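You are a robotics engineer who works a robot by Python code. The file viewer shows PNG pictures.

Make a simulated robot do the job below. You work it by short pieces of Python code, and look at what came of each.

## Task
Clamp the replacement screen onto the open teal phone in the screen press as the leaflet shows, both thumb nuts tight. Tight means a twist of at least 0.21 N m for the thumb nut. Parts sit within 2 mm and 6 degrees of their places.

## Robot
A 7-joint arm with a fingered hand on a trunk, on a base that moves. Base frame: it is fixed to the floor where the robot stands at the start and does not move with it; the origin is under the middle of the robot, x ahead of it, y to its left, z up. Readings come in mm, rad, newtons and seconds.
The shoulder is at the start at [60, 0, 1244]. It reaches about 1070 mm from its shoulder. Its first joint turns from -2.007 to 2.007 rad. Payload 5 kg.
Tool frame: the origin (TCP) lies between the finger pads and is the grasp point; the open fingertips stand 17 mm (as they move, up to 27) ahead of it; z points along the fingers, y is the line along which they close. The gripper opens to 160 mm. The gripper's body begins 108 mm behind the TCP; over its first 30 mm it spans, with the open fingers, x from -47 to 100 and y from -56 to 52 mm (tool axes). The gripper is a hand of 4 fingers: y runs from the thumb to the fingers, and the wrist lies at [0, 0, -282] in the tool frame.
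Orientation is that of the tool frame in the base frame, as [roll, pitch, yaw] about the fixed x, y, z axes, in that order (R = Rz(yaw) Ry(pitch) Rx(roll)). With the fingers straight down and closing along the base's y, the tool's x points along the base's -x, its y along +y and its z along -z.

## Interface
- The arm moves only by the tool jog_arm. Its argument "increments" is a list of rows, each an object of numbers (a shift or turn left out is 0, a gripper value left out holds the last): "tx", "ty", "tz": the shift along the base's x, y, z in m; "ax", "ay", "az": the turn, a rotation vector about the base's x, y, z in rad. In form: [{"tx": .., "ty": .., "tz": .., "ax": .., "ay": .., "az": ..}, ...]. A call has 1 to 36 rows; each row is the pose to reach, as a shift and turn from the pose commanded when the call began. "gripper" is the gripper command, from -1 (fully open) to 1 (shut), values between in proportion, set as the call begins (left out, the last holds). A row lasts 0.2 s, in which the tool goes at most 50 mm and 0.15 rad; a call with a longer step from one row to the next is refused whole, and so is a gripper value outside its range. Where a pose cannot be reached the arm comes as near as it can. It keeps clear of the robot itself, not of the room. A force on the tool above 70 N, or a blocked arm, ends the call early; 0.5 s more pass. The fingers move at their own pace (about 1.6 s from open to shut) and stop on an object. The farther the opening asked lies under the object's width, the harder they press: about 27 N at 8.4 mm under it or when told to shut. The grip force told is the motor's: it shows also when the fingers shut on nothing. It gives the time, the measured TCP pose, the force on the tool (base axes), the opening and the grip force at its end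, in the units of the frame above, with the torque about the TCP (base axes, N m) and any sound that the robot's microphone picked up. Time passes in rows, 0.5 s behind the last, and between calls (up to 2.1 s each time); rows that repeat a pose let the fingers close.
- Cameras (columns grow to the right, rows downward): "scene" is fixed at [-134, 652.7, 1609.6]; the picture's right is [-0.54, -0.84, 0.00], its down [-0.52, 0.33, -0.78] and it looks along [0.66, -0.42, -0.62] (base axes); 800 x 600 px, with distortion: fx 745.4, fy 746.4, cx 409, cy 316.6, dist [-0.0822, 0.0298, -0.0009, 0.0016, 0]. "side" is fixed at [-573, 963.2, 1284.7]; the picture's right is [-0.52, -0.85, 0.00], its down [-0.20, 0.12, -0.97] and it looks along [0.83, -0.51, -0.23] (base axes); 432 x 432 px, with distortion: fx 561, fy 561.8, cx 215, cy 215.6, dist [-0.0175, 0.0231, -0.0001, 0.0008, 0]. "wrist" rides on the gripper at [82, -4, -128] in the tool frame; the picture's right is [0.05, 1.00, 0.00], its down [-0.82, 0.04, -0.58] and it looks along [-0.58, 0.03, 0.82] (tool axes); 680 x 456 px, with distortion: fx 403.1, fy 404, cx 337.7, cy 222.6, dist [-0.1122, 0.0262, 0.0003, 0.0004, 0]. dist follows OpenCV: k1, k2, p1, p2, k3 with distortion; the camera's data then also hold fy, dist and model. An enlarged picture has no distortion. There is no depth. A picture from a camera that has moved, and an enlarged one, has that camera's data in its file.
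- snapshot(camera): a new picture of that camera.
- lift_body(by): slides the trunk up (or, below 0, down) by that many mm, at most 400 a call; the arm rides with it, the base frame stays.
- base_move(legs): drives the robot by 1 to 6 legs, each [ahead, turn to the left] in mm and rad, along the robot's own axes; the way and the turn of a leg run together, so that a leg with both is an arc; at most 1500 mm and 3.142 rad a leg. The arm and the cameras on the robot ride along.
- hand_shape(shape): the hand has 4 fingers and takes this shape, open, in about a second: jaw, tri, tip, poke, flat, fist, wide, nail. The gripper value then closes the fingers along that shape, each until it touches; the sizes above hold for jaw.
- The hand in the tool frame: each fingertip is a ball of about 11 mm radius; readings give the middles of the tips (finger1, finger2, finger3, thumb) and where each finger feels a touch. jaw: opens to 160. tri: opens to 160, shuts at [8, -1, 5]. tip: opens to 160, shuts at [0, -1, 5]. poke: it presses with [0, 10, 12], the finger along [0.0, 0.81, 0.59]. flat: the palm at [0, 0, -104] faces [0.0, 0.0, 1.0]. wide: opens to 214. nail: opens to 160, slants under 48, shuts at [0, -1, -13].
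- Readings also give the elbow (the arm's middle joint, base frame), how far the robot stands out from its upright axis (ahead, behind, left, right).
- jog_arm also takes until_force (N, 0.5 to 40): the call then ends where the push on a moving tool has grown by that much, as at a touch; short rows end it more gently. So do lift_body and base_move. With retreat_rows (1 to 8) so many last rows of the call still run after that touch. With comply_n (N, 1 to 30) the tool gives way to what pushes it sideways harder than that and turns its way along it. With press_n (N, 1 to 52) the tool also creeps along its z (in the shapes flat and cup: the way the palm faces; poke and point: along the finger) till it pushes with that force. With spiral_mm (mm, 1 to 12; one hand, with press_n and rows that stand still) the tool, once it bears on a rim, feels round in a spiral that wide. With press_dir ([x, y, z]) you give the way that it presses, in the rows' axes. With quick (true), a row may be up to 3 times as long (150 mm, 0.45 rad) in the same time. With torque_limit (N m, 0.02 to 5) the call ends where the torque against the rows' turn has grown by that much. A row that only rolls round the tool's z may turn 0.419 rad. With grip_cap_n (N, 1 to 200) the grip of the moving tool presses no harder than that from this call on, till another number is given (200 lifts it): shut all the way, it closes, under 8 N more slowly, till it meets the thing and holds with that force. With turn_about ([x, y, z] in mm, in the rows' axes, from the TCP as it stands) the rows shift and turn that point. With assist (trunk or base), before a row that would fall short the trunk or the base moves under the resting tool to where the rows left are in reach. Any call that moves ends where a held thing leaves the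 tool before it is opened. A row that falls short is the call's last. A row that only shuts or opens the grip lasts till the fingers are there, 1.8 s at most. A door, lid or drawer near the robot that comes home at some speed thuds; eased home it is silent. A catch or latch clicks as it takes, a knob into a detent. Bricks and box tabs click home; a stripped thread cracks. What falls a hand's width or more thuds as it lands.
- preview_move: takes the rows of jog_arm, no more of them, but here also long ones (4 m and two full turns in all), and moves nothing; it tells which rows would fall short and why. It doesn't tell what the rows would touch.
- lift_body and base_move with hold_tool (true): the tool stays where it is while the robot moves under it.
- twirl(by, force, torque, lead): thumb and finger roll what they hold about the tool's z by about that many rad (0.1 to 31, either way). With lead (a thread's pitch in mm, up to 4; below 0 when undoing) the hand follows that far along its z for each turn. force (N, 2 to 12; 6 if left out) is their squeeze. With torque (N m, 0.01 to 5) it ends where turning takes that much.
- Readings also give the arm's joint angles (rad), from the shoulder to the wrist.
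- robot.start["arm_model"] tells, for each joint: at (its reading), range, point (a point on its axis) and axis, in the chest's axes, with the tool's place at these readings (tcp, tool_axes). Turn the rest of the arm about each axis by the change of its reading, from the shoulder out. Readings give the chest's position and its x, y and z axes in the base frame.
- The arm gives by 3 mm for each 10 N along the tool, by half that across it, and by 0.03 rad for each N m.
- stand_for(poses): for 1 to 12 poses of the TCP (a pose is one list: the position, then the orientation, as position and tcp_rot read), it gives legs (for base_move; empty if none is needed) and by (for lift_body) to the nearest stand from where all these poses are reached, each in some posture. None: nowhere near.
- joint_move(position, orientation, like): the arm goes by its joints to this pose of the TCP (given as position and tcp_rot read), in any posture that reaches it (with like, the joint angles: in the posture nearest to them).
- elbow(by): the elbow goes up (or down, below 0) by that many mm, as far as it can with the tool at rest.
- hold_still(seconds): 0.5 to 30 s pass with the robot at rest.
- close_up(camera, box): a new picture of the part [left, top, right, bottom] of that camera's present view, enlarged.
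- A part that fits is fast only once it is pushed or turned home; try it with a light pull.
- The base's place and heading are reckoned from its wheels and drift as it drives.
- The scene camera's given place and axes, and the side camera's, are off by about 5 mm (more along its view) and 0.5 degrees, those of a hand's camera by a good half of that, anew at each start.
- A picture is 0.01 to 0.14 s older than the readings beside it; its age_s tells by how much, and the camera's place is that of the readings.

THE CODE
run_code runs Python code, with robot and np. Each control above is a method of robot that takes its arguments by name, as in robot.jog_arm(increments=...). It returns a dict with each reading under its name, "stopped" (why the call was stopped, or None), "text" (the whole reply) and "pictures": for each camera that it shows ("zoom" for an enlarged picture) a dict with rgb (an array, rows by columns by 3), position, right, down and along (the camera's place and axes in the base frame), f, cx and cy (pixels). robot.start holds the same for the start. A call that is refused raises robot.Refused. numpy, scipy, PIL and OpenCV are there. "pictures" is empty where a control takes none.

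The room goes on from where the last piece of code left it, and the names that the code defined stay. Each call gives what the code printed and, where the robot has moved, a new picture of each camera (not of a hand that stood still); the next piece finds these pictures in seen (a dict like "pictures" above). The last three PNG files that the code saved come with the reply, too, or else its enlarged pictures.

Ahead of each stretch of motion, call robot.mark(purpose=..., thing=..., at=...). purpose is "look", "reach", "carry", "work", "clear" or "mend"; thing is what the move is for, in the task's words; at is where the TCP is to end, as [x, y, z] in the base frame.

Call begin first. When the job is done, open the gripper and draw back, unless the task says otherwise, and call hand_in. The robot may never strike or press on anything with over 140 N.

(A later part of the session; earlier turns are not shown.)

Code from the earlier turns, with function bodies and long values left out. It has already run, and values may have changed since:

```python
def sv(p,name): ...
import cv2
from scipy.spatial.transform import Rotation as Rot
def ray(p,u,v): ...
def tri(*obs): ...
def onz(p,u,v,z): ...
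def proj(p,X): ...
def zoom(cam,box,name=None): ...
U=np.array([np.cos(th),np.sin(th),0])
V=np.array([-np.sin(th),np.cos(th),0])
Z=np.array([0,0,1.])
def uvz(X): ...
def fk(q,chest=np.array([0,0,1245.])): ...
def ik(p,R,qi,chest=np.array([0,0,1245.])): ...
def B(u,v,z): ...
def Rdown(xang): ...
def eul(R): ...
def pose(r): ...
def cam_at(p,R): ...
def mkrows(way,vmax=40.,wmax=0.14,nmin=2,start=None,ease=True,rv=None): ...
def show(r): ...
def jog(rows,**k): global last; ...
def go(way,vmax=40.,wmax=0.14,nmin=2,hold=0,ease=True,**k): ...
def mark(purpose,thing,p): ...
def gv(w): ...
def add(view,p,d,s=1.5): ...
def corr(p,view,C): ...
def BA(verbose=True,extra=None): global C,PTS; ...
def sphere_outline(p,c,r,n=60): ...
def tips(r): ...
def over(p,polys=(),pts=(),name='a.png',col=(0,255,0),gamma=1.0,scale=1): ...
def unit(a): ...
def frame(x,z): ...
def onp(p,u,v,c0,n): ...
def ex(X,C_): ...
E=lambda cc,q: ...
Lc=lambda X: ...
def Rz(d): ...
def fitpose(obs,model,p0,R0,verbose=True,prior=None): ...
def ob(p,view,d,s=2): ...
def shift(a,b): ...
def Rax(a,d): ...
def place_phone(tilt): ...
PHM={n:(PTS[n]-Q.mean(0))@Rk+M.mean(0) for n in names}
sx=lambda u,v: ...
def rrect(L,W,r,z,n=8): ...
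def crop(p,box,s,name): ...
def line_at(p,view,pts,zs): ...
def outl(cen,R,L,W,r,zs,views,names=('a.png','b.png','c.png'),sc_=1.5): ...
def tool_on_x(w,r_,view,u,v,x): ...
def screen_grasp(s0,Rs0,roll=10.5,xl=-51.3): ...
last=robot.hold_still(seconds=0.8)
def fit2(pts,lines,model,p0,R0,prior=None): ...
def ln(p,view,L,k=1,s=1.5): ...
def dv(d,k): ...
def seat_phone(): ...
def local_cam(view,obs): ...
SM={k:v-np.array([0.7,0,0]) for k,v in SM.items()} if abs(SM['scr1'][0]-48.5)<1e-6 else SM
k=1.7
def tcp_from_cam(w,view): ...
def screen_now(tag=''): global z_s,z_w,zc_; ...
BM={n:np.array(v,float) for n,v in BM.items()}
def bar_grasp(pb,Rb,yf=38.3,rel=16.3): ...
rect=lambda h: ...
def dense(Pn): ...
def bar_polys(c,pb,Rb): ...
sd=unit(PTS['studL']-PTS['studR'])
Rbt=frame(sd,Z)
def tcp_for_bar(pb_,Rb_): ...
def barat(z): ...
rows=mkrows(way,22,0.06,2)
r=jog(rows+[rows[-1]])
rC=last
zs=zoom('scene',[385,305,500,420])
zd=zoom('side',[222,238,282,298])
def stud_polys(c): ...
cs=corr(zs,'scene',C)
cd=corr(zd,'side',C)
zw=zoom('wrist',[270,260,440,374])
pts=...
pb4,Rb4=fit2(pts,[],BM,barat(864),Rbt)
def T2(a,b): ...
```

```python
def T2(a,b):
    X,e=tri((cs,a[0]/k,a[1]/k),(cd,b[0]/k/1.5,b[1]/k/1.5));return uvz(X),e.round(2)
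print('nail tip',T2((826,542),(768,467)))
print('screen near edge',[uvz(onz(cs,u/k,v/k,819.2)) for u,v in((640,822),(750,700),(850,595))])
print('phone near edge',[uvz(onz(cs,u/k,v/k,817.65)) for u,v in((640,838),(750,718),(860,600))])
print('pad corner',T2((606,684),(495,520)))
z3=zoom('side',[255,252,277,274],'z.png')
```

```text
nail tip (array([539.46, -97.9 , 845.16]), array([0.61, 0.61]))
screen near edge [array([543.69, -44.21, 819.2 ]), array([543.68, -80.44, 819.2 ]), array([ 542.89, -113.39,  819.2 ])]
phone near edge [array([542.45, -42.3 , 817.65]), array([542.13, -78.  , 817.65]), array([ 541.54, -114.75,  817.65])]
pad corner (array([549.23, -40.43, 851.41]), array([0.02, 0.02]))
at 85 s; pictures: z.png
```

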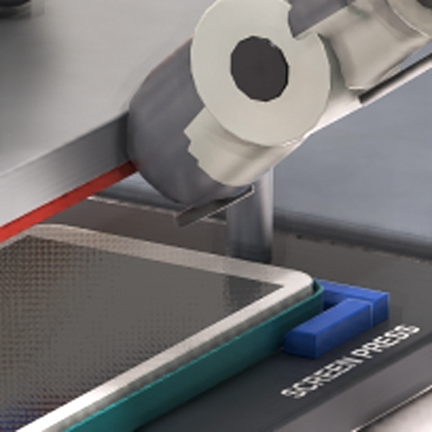

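```python
p,R=pose(last)
d=B(-1.0,1.3,0)-B(0,0,0)
Rc=Rz(-0.15)
r=go([(p+d-Z*4,Rc@R),(p+d-Z*21,Rc@R)],vmax=3.5,until_force=3.0)
zs=zoom('scene',[385,305,500,420]);zd=zoom('side',[222,238,282,298])
cs=corr(zs,'scene',C);cd=corr(zd,'side',C)
dz=(pose(r)[0]-p)[2];print(dz)
over(zs,bar_polys(cs,barat(863.5+dz),Rbt)+stud_polys(cs),name='a.png',scale=k)
over(zd,bar_polys(cd,barat(863.5+dz),Rbt)+stud_polys(cd),name='b.png',scale=k*1.5)
```

```text
t 86.4 stop None uvz [ 556.69 -103.12  846.3 ] xang 89.49 zaxis [ 303.   -7. -953.] F [-0.06  0.36 -2.  ] M [-0.03  0.02 -0.01] w 35.2 ff 24.8
   fingertips: [[29.8, 36.7, 6.2], [0.1, 36.3, 7.5], [-30.1, 37.0, 6.9], [-0.6, -20.3, 4.2]]
   touch: [[31.5, 35.9, 18.6], [0.4, 35.1, 19.3], [-29.9, 36.1, 19.3], [0.0, -11.3, 6.0]]
   joint angles: [0.079, 0.784, 0.38, 2.388, 0.682, -0.41, -0.735]
   joints allow a turn about the tool's z of: [4.538, -5.236]
   robot x, y, heading: [89.3, 0.9, 0.004]
-21.5
at 86 s; pictures: scene, wrist, side, a.png, b.png
```

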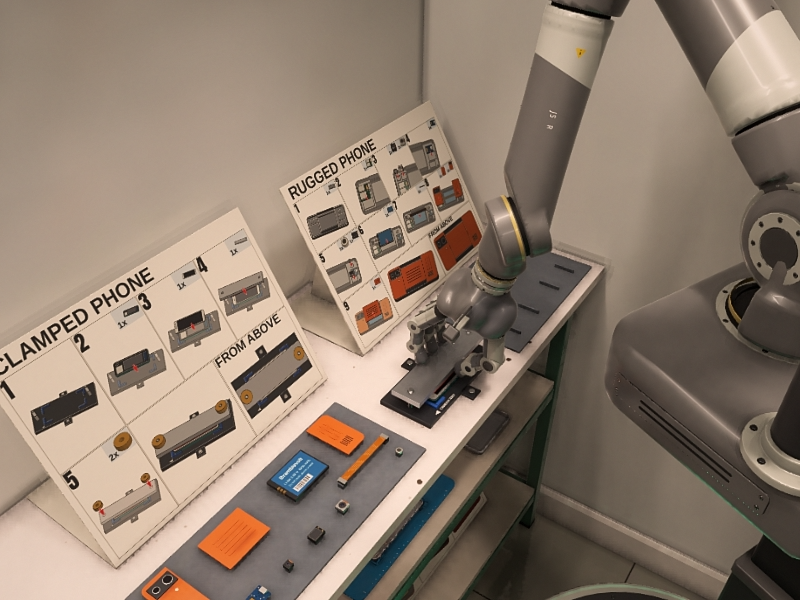

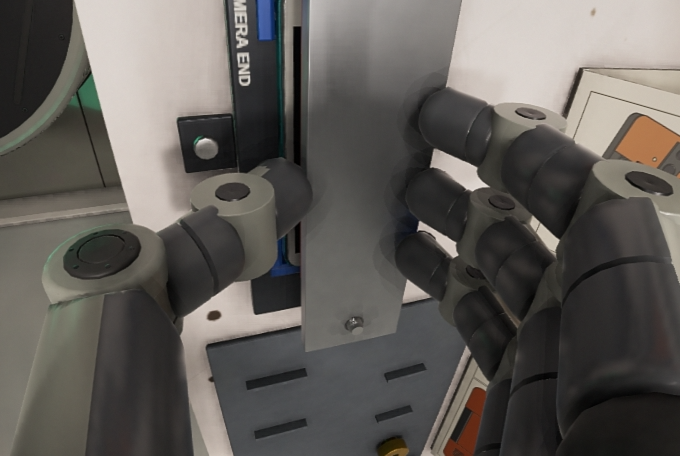

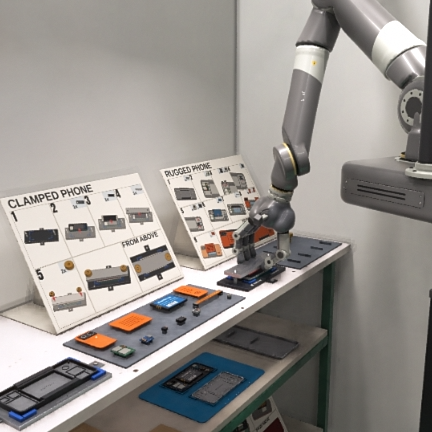

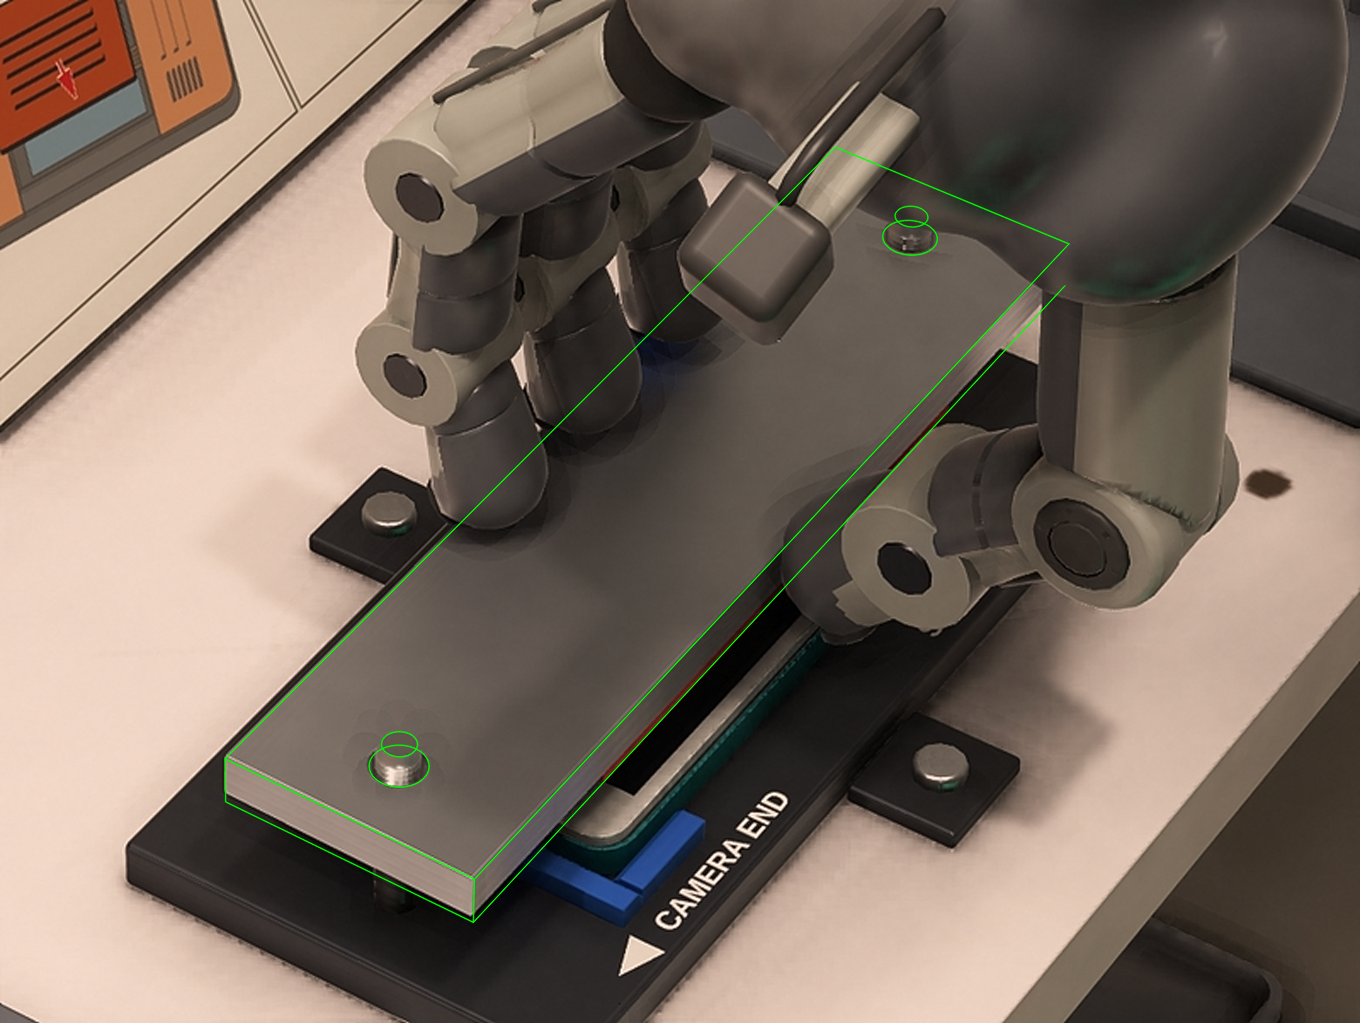

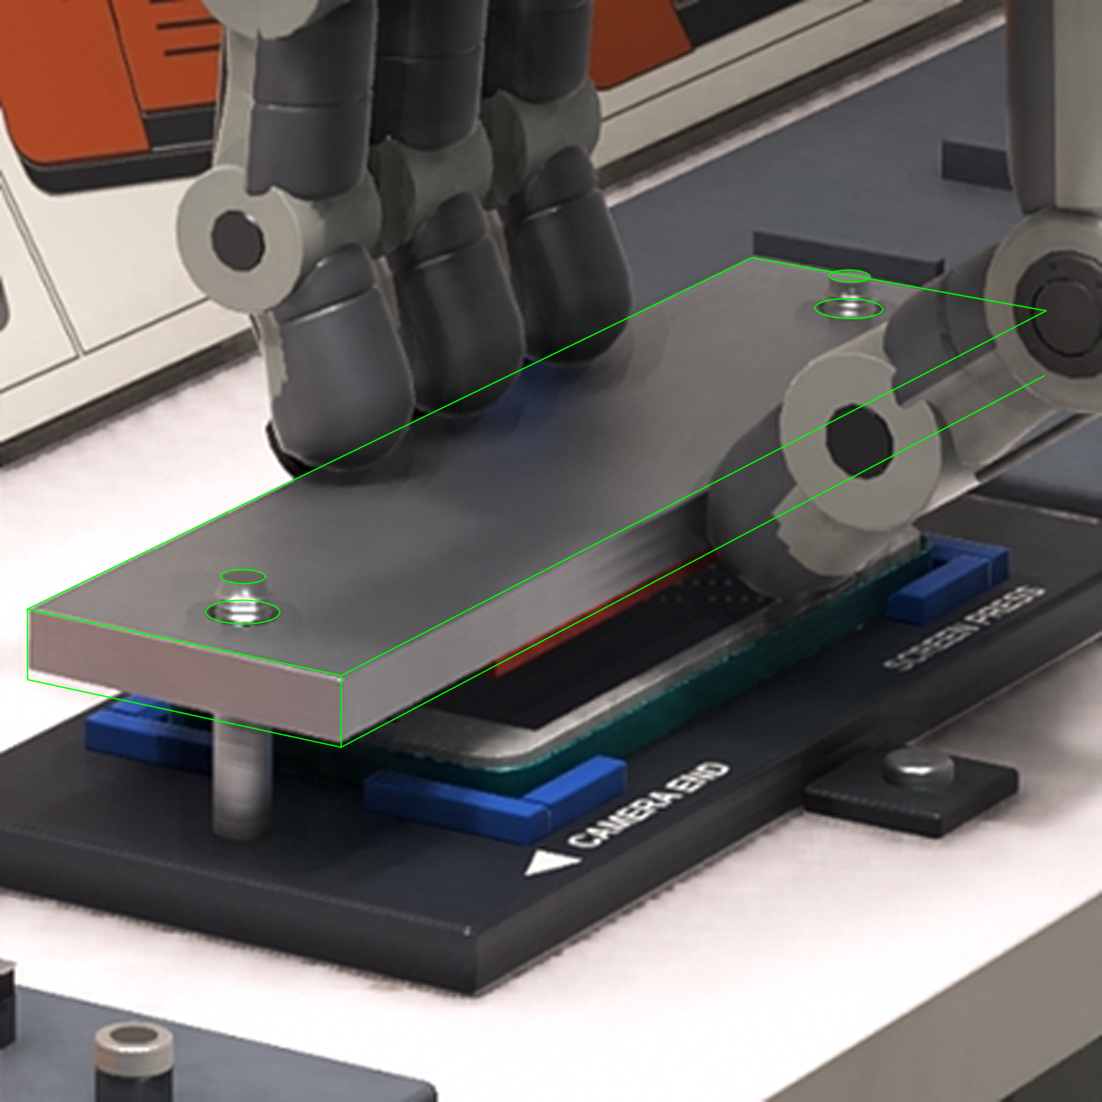

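```python
p,R=pose(last)
c=barat(837.5)
Rt=Rax(sd,4.0);assert (Rt@(-U))[2]>0
p1=c+Rt@(p-c)
r=go([(p1-Z*5.5,Rt@R),(p1-Z*11,Rt@R)],vmax=1.5,until_force=2.0)
print(np.round([uvz(t) for t in tips(r)],1))
zs=zoom('scene',[385,305,500,420],'a.png');zd=zoom('side',[232,248,282,298]);over(zd,name='b.png',scale=2)
```

```text
t 88.5 stop None uvz [ 558.66 -103.36  838.6 ] xang 89.60 zaxis [ 239.   -7. -971.] F [-0.34  0.7  -1.9 ] M [ 0.05 -0.02  0.  ] w 35.2 ff 24.9
   fingertips: [[29.8, 36.7, 6.2], [0.1, 36.3, 7.5], [-30.8, 36.3, 6.6], [-0.6, -20.3, 4.2]]
   touch: [[31.6, 36.2, 17.8], [0.2, 36.4, 19.4], [-30.0, 36.3, 18.6], [0.3, -12.4, 6.1]]
   joint angles: [-0.033, 0.778, 0.279, 2.332, 0.747, -0.279, -0.815]
   joints allow a turn about the tool's z of: [4.538, -5.411]
   robot x, y, heading: [89.3, 0.9, 0.004]
[[ 596.   -73.8  841.2]
 [ 595.7 -103.5  840. ]
 [ 595.3 -134.4  841. ]
 [ 540.  -103.9  829.7]]
at 88 s; pictures: scene, wrist, side, a.png, b.png
```

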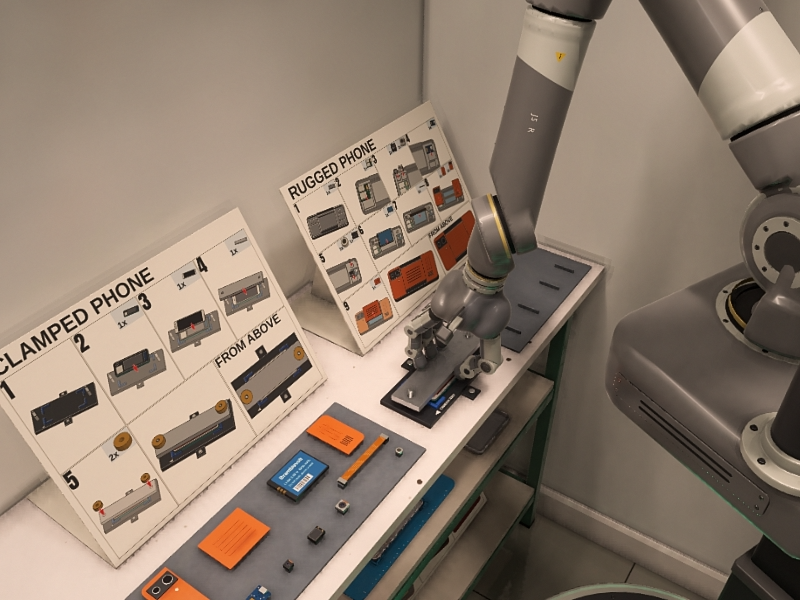

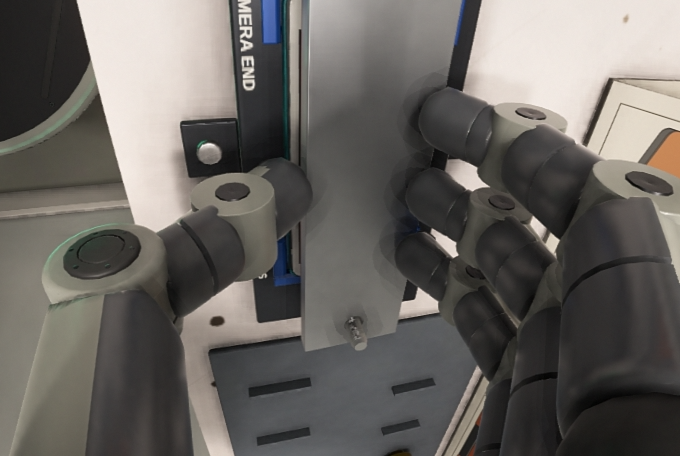

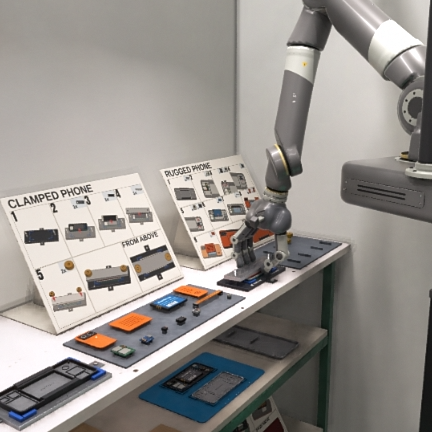

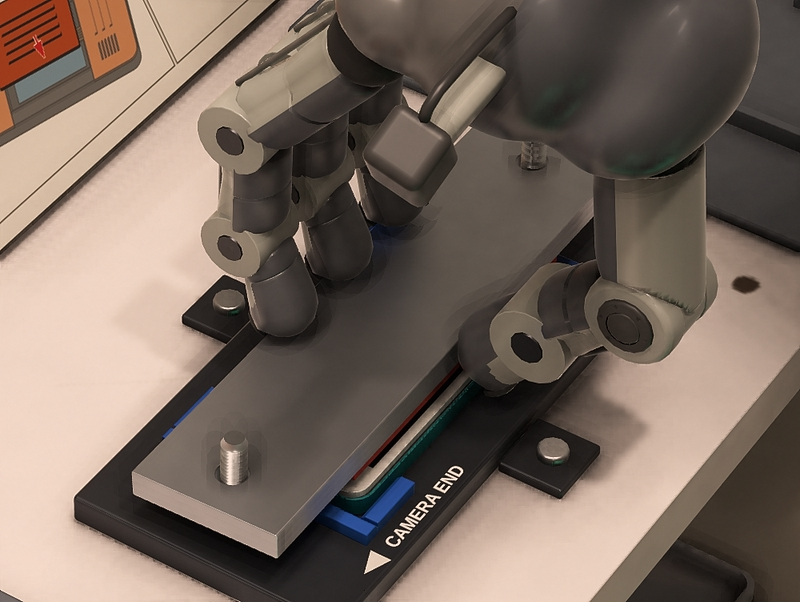

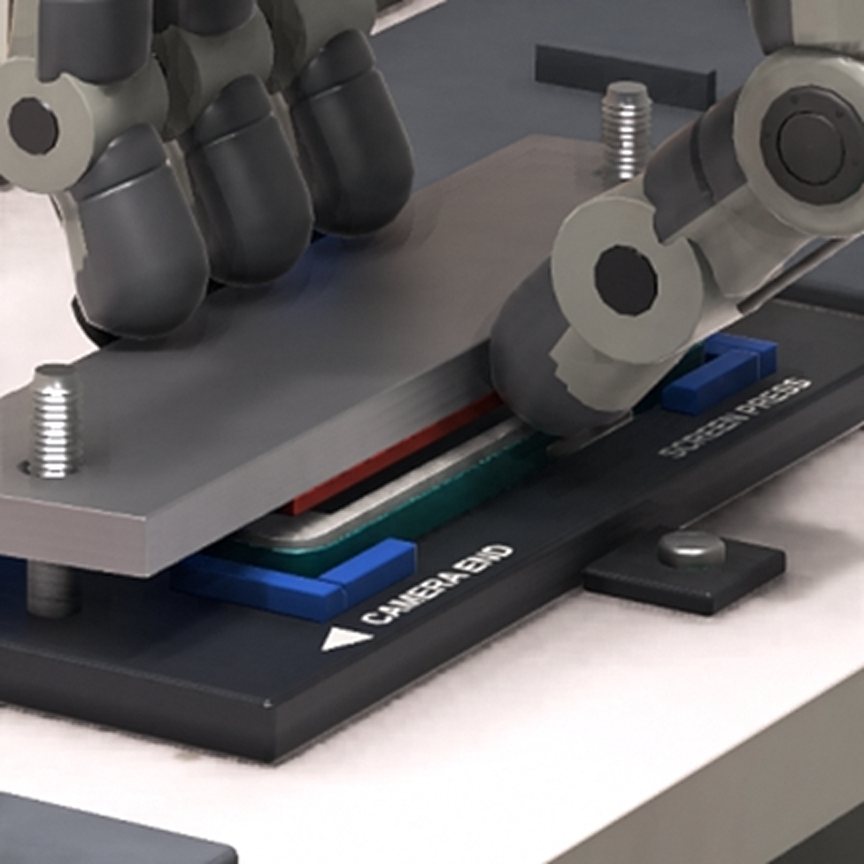

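```python
pts=ob(zs,'scene',{'bar4':(132,467),'bar3':(276,532)},1.5)+ob(zd,'side',dv({'bar3':(146,516),'bar1':(531,136)},2),1.5)
pb5,Rb5=fit2(pts,[],BM,barat(833),Rt@Rbt,prior=np.array([1,1,3,.01,.02,.01]))
print(uvz(pb5),np.round([uvz(c*1000) for c in Rb5.T]))
print([uvz(pb5+Rb5@np.array([x,y,-12.0])) for x in(58,-58) for y in(22.5,-22.5)])
```

```text
res [-0.2  1.1  0.6  0.5 -0.7 -1.1  0.4 -0.2  1.6 -0.9 -0.3  1.1 -0.7 -0.2]
[573.03 -98.36 832.01] [[   9. 1000.    4.]
 [-999.    9.   53.]
 [  53.   -5.  999.]]
[array([550.46, -40.11, 821.48]), array([595.39, -40.51, 819.09]), array([ 549.4 , -156.1 ,  820.97]), array([ 594.33, -156.5 ,  818.59])]
at 88 s; pictures: none, as the robot has not moved
```

```python
nA=uvz(PTS['nutA']);nB=uvz(PTS['nutB']);print(nA,nB)
p,R=pose(last)
R90=Rdown(90)
Rmid=Rot.from_rotvec(0.35*Rot.from_matrix(R90@R.T).as_rotvec()).as_matrix()@R
wayA=[(p+B(1.5,0,10)-B(0,0,0),R),(B(562,-112,872),R),(B(580,-180,890),Rmid),(B(645,-440,886),R90),(B(nA[0]-1,nA[1]+2,865),R90),(B(nA[0],nA[1],850),R90)]
rowsA=mkrows(wayA,36,0.08,2)
print(len(rowsA),robot.preview_move(increments=rowsA)['text'])
z=zoom('side',[231,266,243,278]);cz=corr(z,'side',C)
top=PTS['studL'];zz=np.linspace(-14,-2,121)
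q=proj(cz,top+np.outer(zz,Z)+unit((cz['position']-top)*[1,1,0])*4)
g=cv2.GaussianBlur(z['rgb'].astype(np.float32).mean(2),(0,0),2)
from scipy.ndimage import map_coordinates
s_=np.mean([map_coordinates(g,[q[:,1],q[:,0]+dx],order=1) for dx in range(-20,21,4)],0);s_-=s_.mean()
ps=np.linspace(0.9,2.6,171);amp=[abs((s_*np.hanning(len(s_))*np.exp(2j*np.pi*zz/pp)).sum()) for pp in ps];print('pitch',ps[np.argmax(amp)])
over(z,[q],name='a.png',scale=1.5)
zn=zoom('scene',[470,205,550,265]);over(zn,name='b.png',scale=1.5)
zn2=zoom('side',[255,218,305,268]);over(zn2,name='c.png',scale=2)
```

```text
[ 665.23 -491.2   821.06] [ 638.88 -424.49  821.04]
14 every row is in reach
fingertips at the last pose, as now bent (base frame): [[828.0, -132.0, 843.0], [841.0, -159.0, 842.0], [852.0, -187.0, 842.0], [788.0, -183.0, 845.0]]
pitch 1.25
at 88 s; pictures: scene, wrist, side, a.png, b.png, c.png
```

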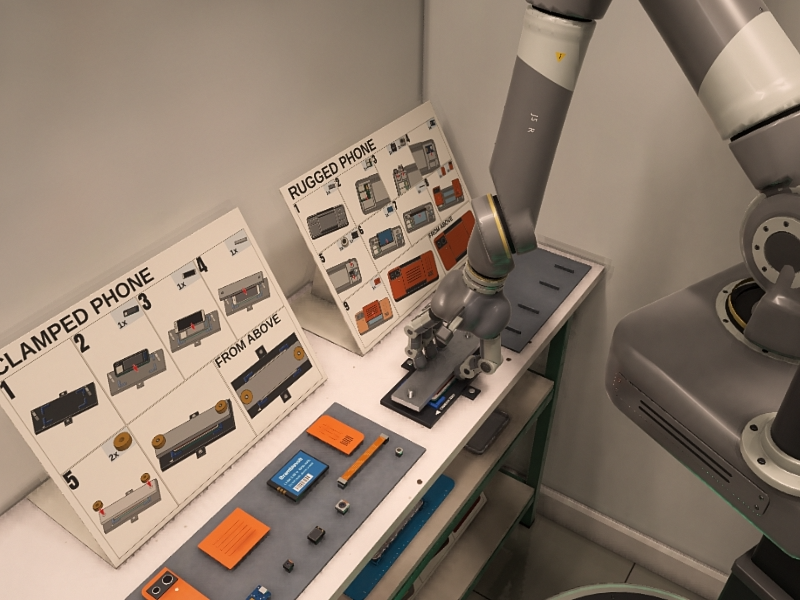

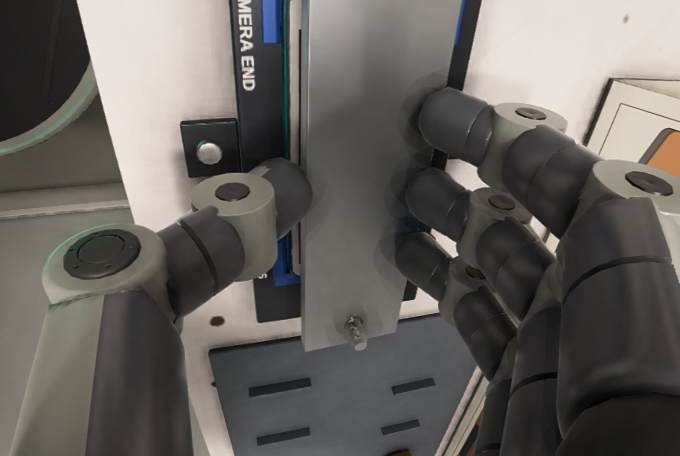

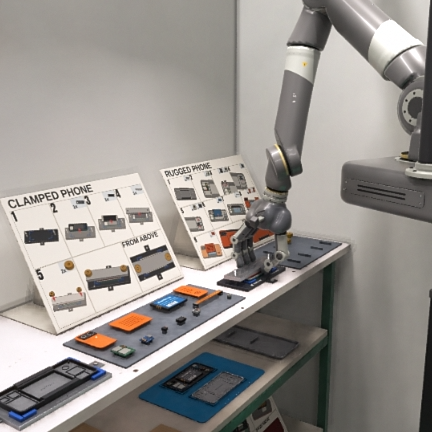

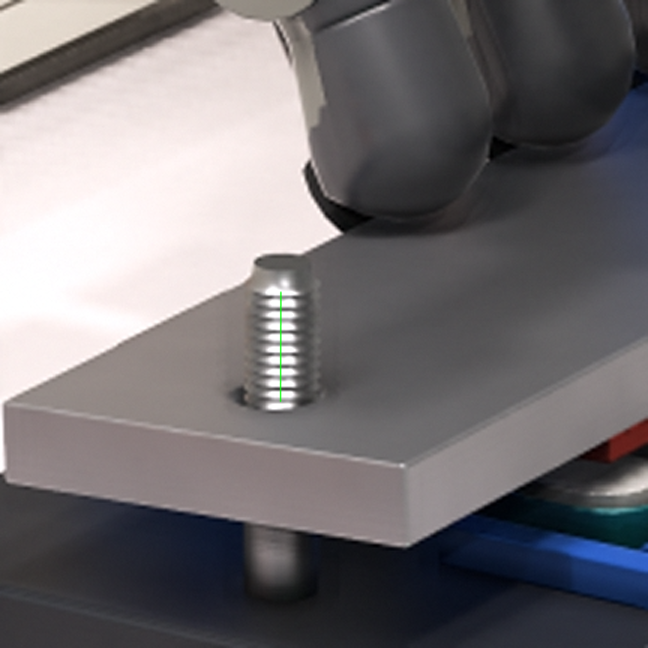

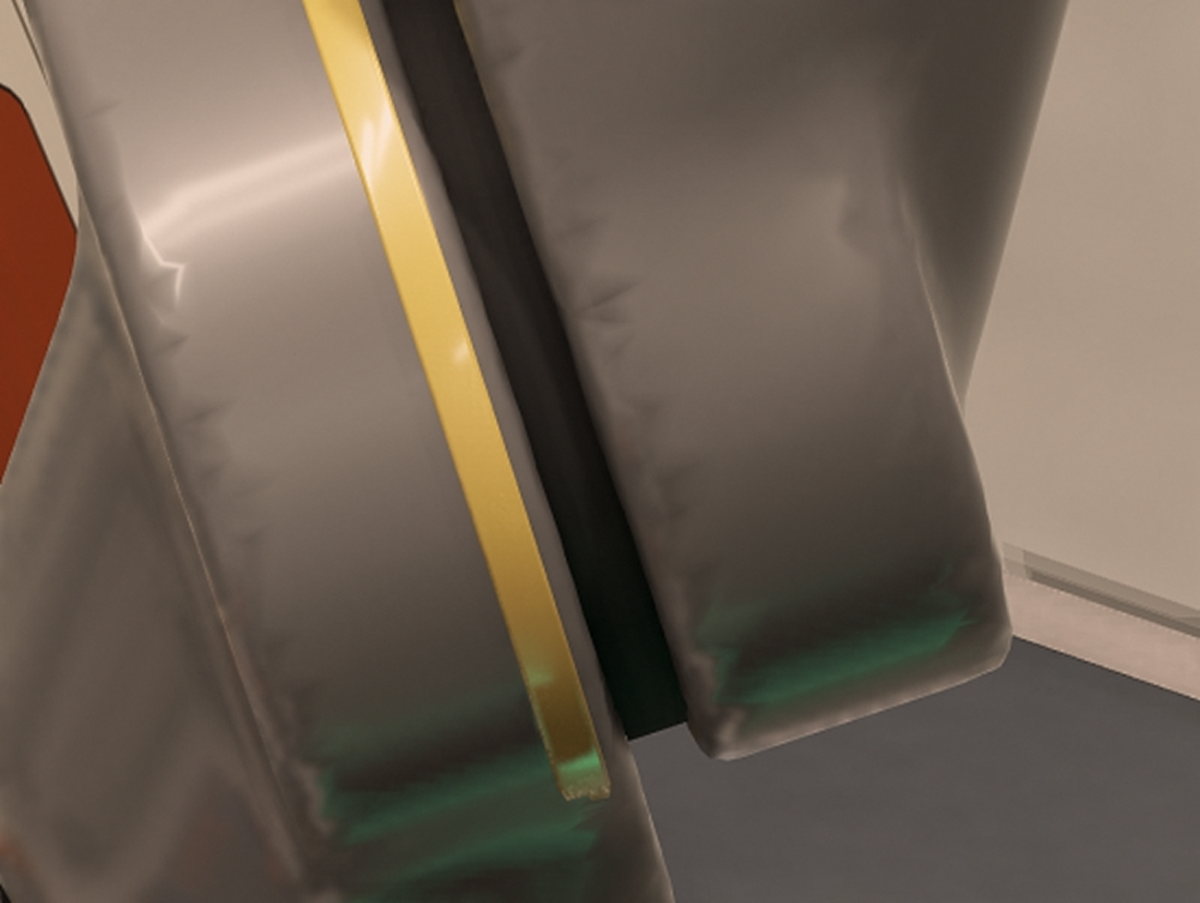

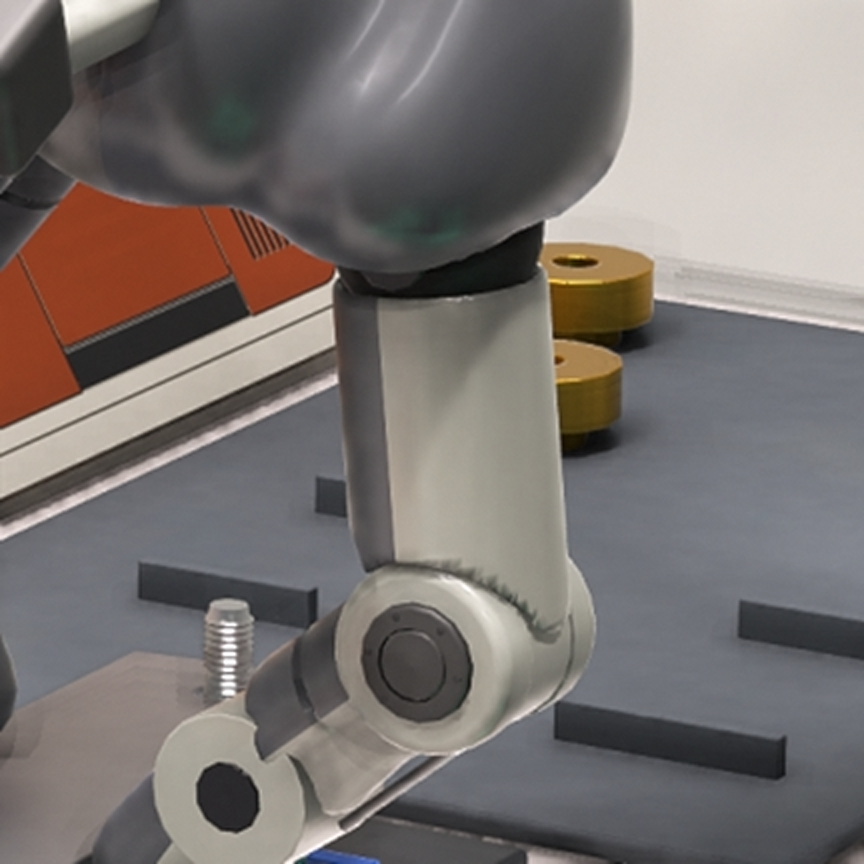

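```python
p,R=pose(last)
pc=B(563,-112,876)
mark('clear','pressure bar',pc)
rows=[dict(tx=0.0)]*2+mkrows([(p+B(1.5,0,10)-B(0,0,0),R),(pc,R)],12,0.08,2)
r=jog(rows,gripper=gv(58))
if r['stopped'] is None and abs(r['force'][2])<1.5:
    mark('reach','thumb nut',B(nA[0],nA[1],825))
    r=go(wayA[2:],vmax=40,wmax=0.08,gripper=gv(42))
zs=zoom('scene',[385,305,500,420],'a.png');zd=zoom('side',[222,238,282,298]);over(zd,name='b.png',scale=2)
```

```text
t 91.2 stop None uvz [ 561.39 -113.36  874.2 ] xang 89.60 zaxis [ 239.   -7. -971.] F [ 0.56 -0.47 -0.5 ] M [-0.05  0.04  0.  ] w 58.2 ff 0.0
   fingertips: [[29.5, 39.4, 5.8], [0.6, 40.1, 6.8], [-29.9, 40.9, 7.0], [0.6, -42.3, 4.0]]
   joint angles: [-0.091, 0.656, 0.202, 2.351, 0.759, -0.15, -0.869]
   joints allow a turn about the tool's z of: [4.538, -5.411]
   robot x, y, heading: [89.3, 0.9, 0.004]
t 94.0 stop None uvz [ 664.7  -489.39  851.5 ] xang 90.01 zaxis [    0.     4. -1000.] F [ 0.79  0.3  -1.  ] M [-0.02  0.    0.  ] w 41.8 ff 0.0
   fingertips: [[30.6, 32.2, 5.9], [0.6, 30.9, 5.3], [-30.9, 31.1, 6.2], [0.4, -33.1, 3.9]]
   joint angles: [0.033, 1.18, -0.407, 1.19, 0.23, 1.018, -1.23]
   joints allow a turn about the tool's z of: [4.712, -2.269]
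   robot x, y, heading: [89.3, 0.9, 0.004]
at 94 s; pictures: scene, wrist, side, a.png, b.png
```

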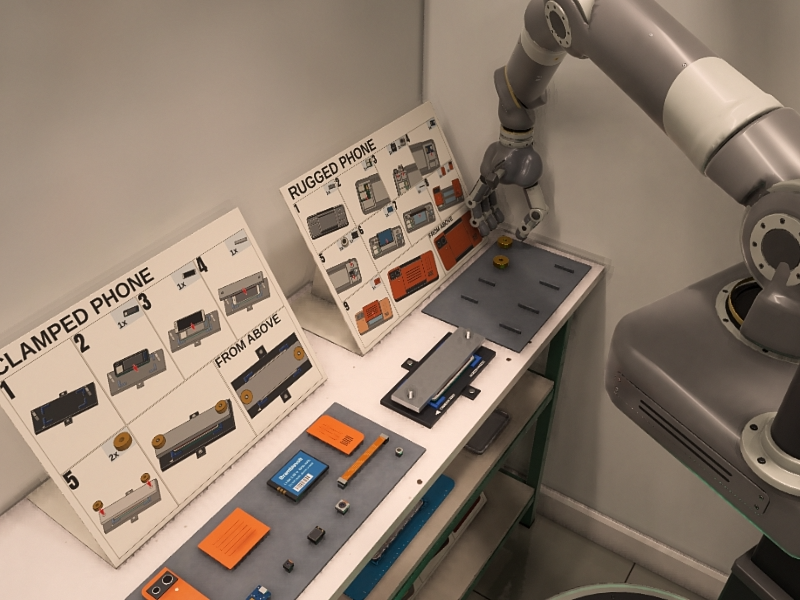

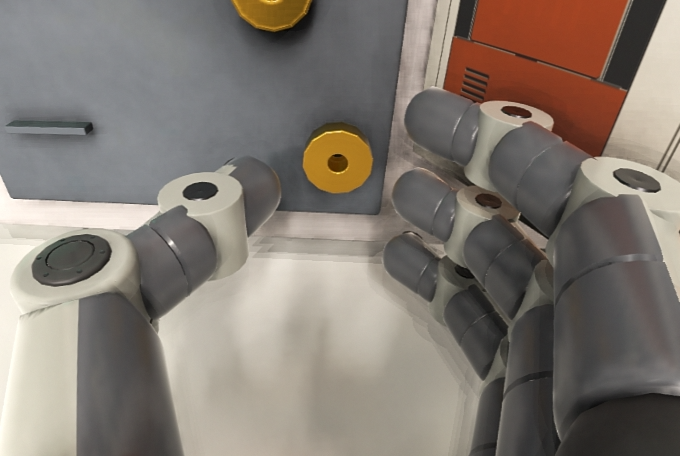

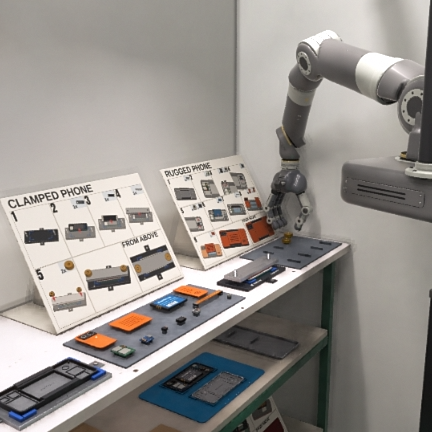

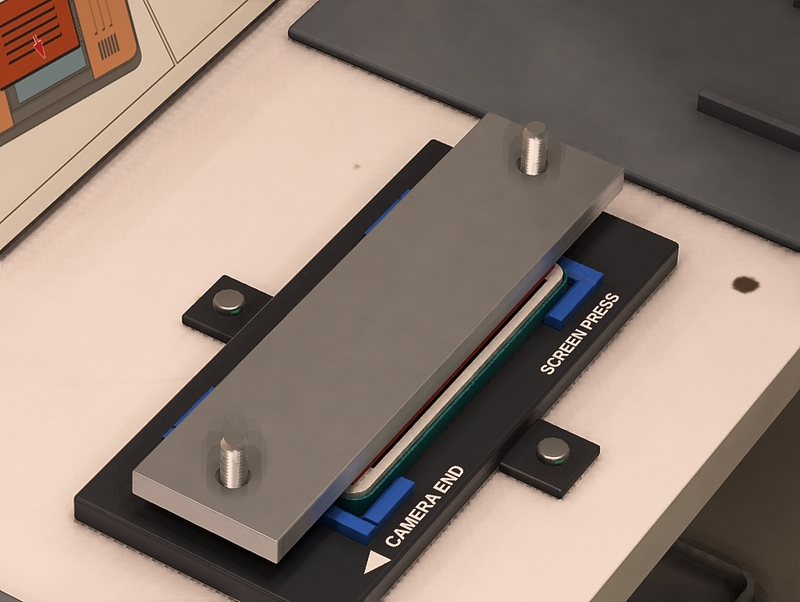

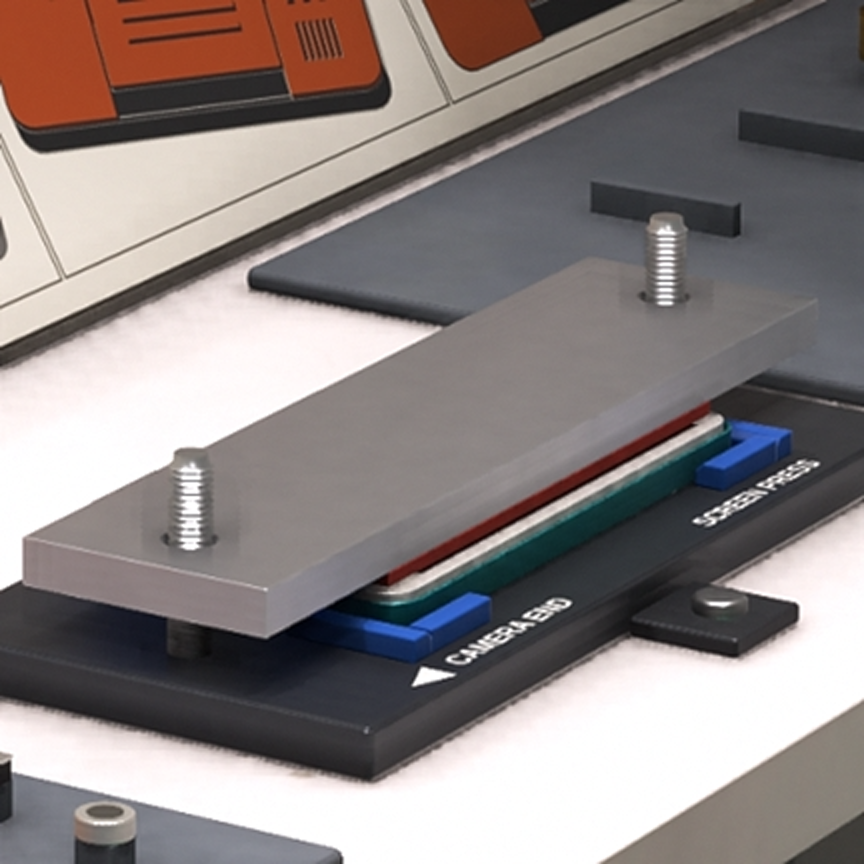

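```python
pts=ob(zs,'scene',{'bar4':(132,468),'bar3':(276,540),'bar1':(486,112),'bar2':(624,168)},1.5)+ob(zd,'side',dv({'bar3':(266,587),'bar4':(23,538),'bar1':(589,257),'bar2':(818,298)},2),1.5)
pb6,Rb6=fit2(pts,[],BM,barat(831),Rbt)
print(uvz(pb6),np.round([uvz(c*1000) for c in Rb6.T]))
rD=last;wD=seen['wrist']
zw=zoom('wrist',[280,100,400,210]);cw=corr(zw,'wD',C)
t=np.linspace(0,2*np.pi,60)
def circ(c,ctr,r_,ax=None):
    if ax is None: return proj(c,ctr+np.c_[r_*np.cos(t),r_*np.sin(t),0*t])
    a=unit(np.cross(ax,U));b=np.cross(ax,a);return proj(c,ctr+r_*(np.outer(np.cos(t),a)+np.outer(np.sin(t),b)))
def nut_polys(c,top,ax=Z): return [circ(c,top,15.5,ax),circ(c,top,4,ax),circ(c,top-ax*10,15.5,ax),circ(c,top-ax*16.5,8,ax)]
over(zw,nut_polys(cw,PTS['nutA']),name='a.png',scale=k)
zn=zoom('scene',[465,205,545,275]);cn=corr(zn,'scene',C);over(zn,nut_polys(cn,PTS['nutA'])+nut_polys(cn,PTS['nutB']),name='b.png',scale=1.5)
zn2=zoom('side',[264,206,309,251]);cn2=corr(zn2,'side',C);over(zn2,nut_polys(cn2,PTS['nutA'])[:1]+nut_polys(cn2,PTS['nutB'])[:1],name='c.png',scale=2.5)
```

```text
res [-0.1  1.   0.9 -0.3  1.4 -0.5  0.3 -0.3 -0.3  0.2 -1.1 -0.7 -1.   0.4 -0.6  0.5]
[573.28 -98.67 830.36] [[    7.  1000.     3.]
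 [-1000.     7.     5.]
 [    5.    -3.  1000.]]
at 94 s; pictures: a.png, b.png, c.png
```

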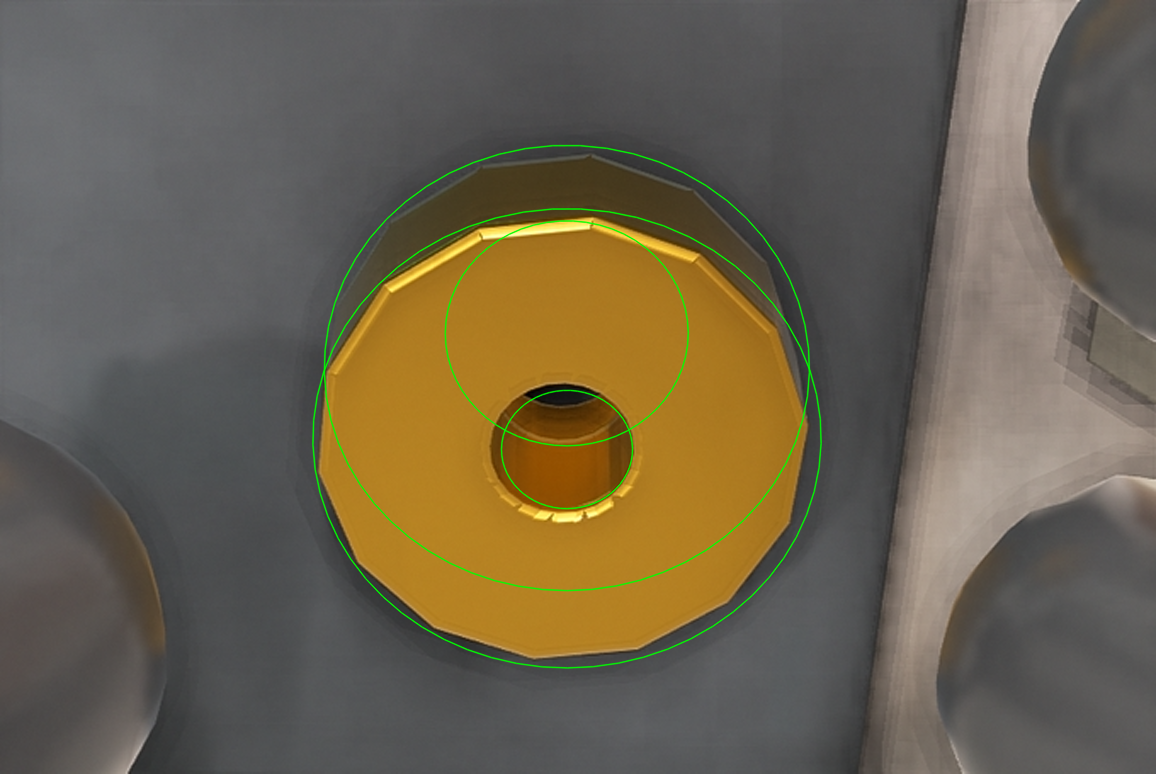

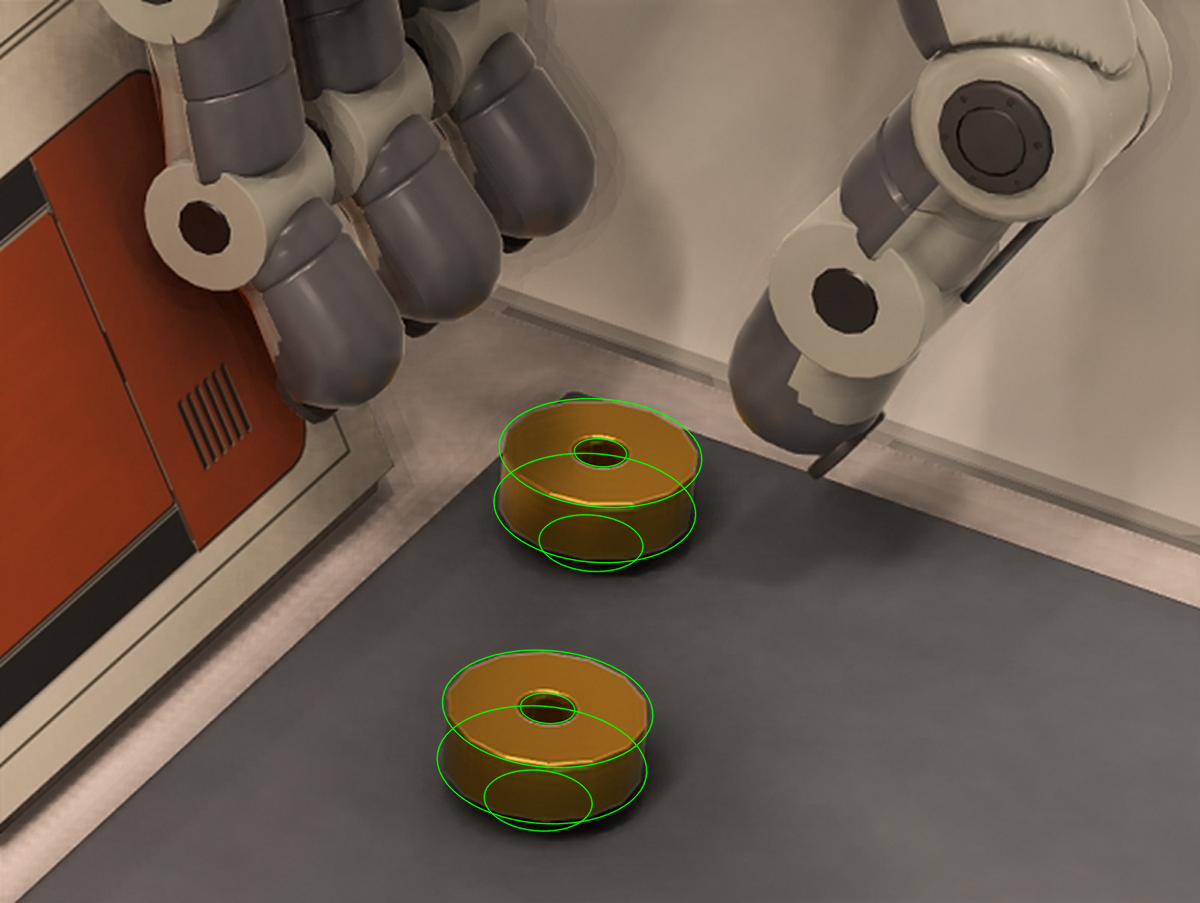

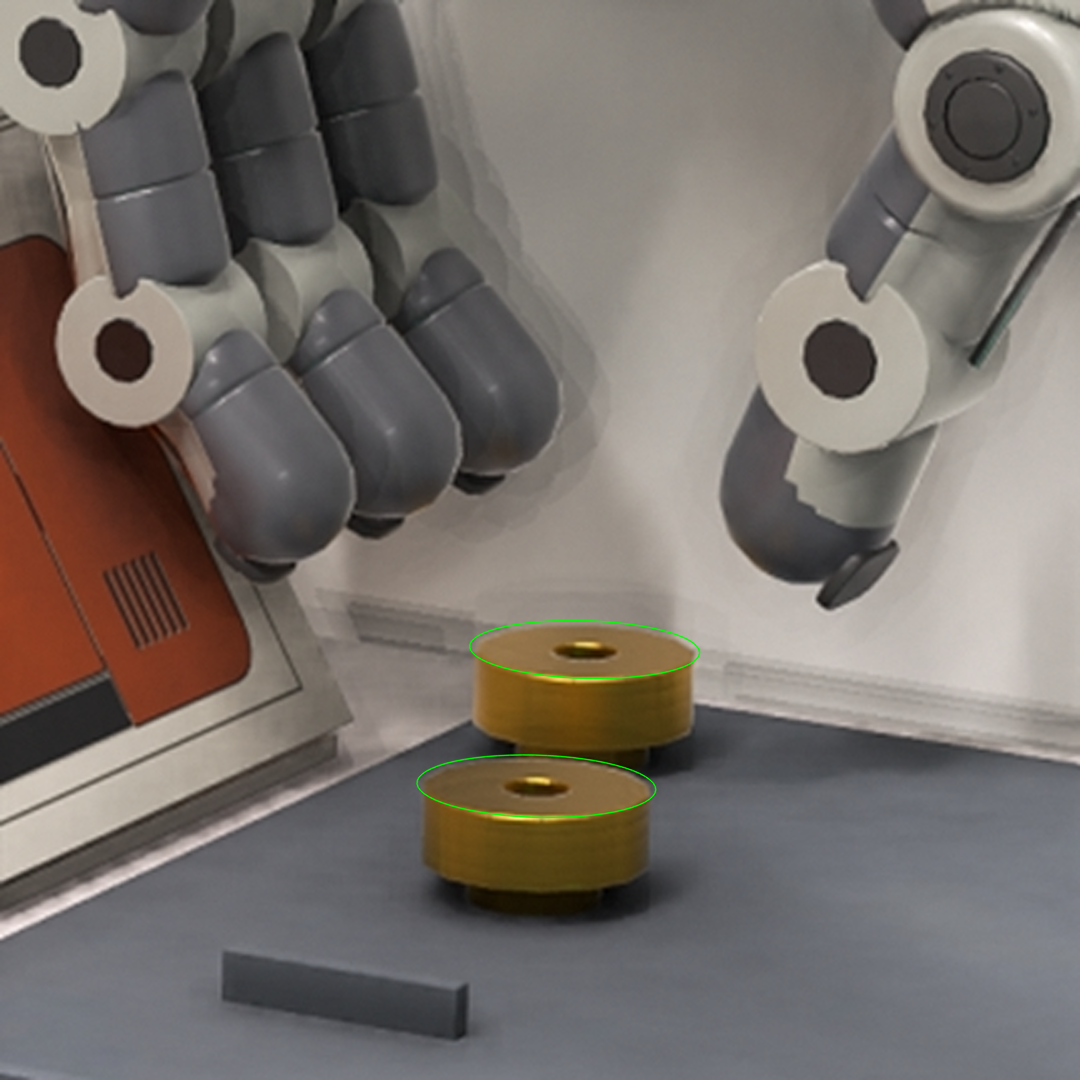

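```python
def T3(a,b):
    X,e=tri((cn,a[0]/1.5,a[1]/1.5),(cn2,b[0]/2.5,b[1]/2.5));return uvz(X),e.round(2)
print('leaflet corner',T3((393,468),(352,720)))
print('grille',T3((247,432),(188,630)),T3((179,403),(105,572)))
print('orange top',T3((33,160),(0,250)))
print('distal joint',T3((205,226),(124,349)))
print('thumb nail',T3((815,476),(826,607)),'mid nail',T3((415,335),(372,537)))
print(np.round([uvz(t_) for t_ in tips(rD)],1))
```

```text
leaflet corner (array([ 699.78, -490.65,  806.01]), array([0.01, 0.01]))
grille (array([ 710.91, -462.49,  823.4 ]), array([0.35, 0.35])) (array([ 716.31, -449.12,  833.69]), array([0.07, 0.07]))
orange top (array([ 729.27, -432.05,  880.16]), array([4.85, 4.85]))
distal joint (array([ 714.95, -450.86,  864.52]), array([0.09, 0.09]))
thumb nail (array([ 627.02, -485.99,  833.26]), array([0.14, 0.14])) mid nail (array([ 696.16, -487.61,  833.1 ]), array([0.35, 0.35]))
[[ 696.9 -458.8  845.7]
 [ 695.6 -488.8  846.2]
 [ 695.8 -520.3  845.2]
 [ 631.6 -489.   847.6]]
at 94 s; pictures: none, as the robot has not moved
```

```python
rho=18.0
Rn=Rax(V,-rho)@Rdown(90);print(np.round([uvz(c) for c in Rn.T],3))
Fc=B(679.1,-491.2,831.4)
pn=Fc-Rn@np.array([0,19.2,6.0]);print(uvz(pn),uvz(pn+Rn@np.array([0,-21.2,4.0])),uvz(pn+Rn@np.array([0,-27.2,4.0])))
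mark('reach','thumb nut',pn)
r=go([(pn+Z*9,Rn),(pn+Z*1.5,Rn)],vmax=5,wmax=0.07,gripper=gv(30),until_force=2.0)
rE=r
zn=zoom('scene',[480,220,530,262]);cn=corr(zn,'scene',C);over(zn,name='b.png',scale=1.5)
zn2=zoom('side',[273,221,301,249]);cn2=corr(zn2,'side',C);over(zn2,name='c.png',scale=2.5)
zw=zoom('wrist',[260,140,420,248]);over(zw,name='a.png',scale=k)
print(np.round([uvz(t_) for t_ in tips(r)],1))
```

```text
[[-0.    1.    0.  ]
 [ 0.95 -0.    0.31]
 [ 0.31 -0.   -0.95]]
[ 658.99 -491.2   831.17] [ 640.06 -491.2   820.82] [ 634.35 -491.2   818.96]
t 96.3 stop stopped in row 8: the force on the tool changed by as much as was asked; the commanded pose now lies on the row's line, as far along as the tool got uvz [ 659.09 -491.36  832.6 ] xang 89.83 zaxis [ 306.    0. -952.] F [ 0.41 -0.3   0.8 ] M [-0.01  0.04 -0.02] w 29.4 ff 0.1
   fingertips: [[30.5, 25.0, 6.7], [-0.3, 24.9, 5.7], [-30.0, 24.5, 5.3], [0.3, -27.0, 4.2]]
   touch: [-, -, -, [-0.9, -29.6, 19.6]]
   joint angles: [0.288, 1.063, -0.096, 1.477, 0.559, 0.541, -1.491]
   joints allow a turn about the tool's z of: [5.061, -2.618]
   robot x, y, heading: [89.3, 0.9, 0.004]
   stopped in row 8: the force on the tool changed by as much as was asked; the commanded pose now lies on the row's line, as far along as the tool got
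[[ 685.  -460.9  833.9]
 [ 684.5 -491.7  834.8]
 [ 684.  -521.4  835. ]
 [ 634.7 -491.   820.3]]
at 96 s; pictures: scene, wrist, side, b.png, c.png, a.png
```

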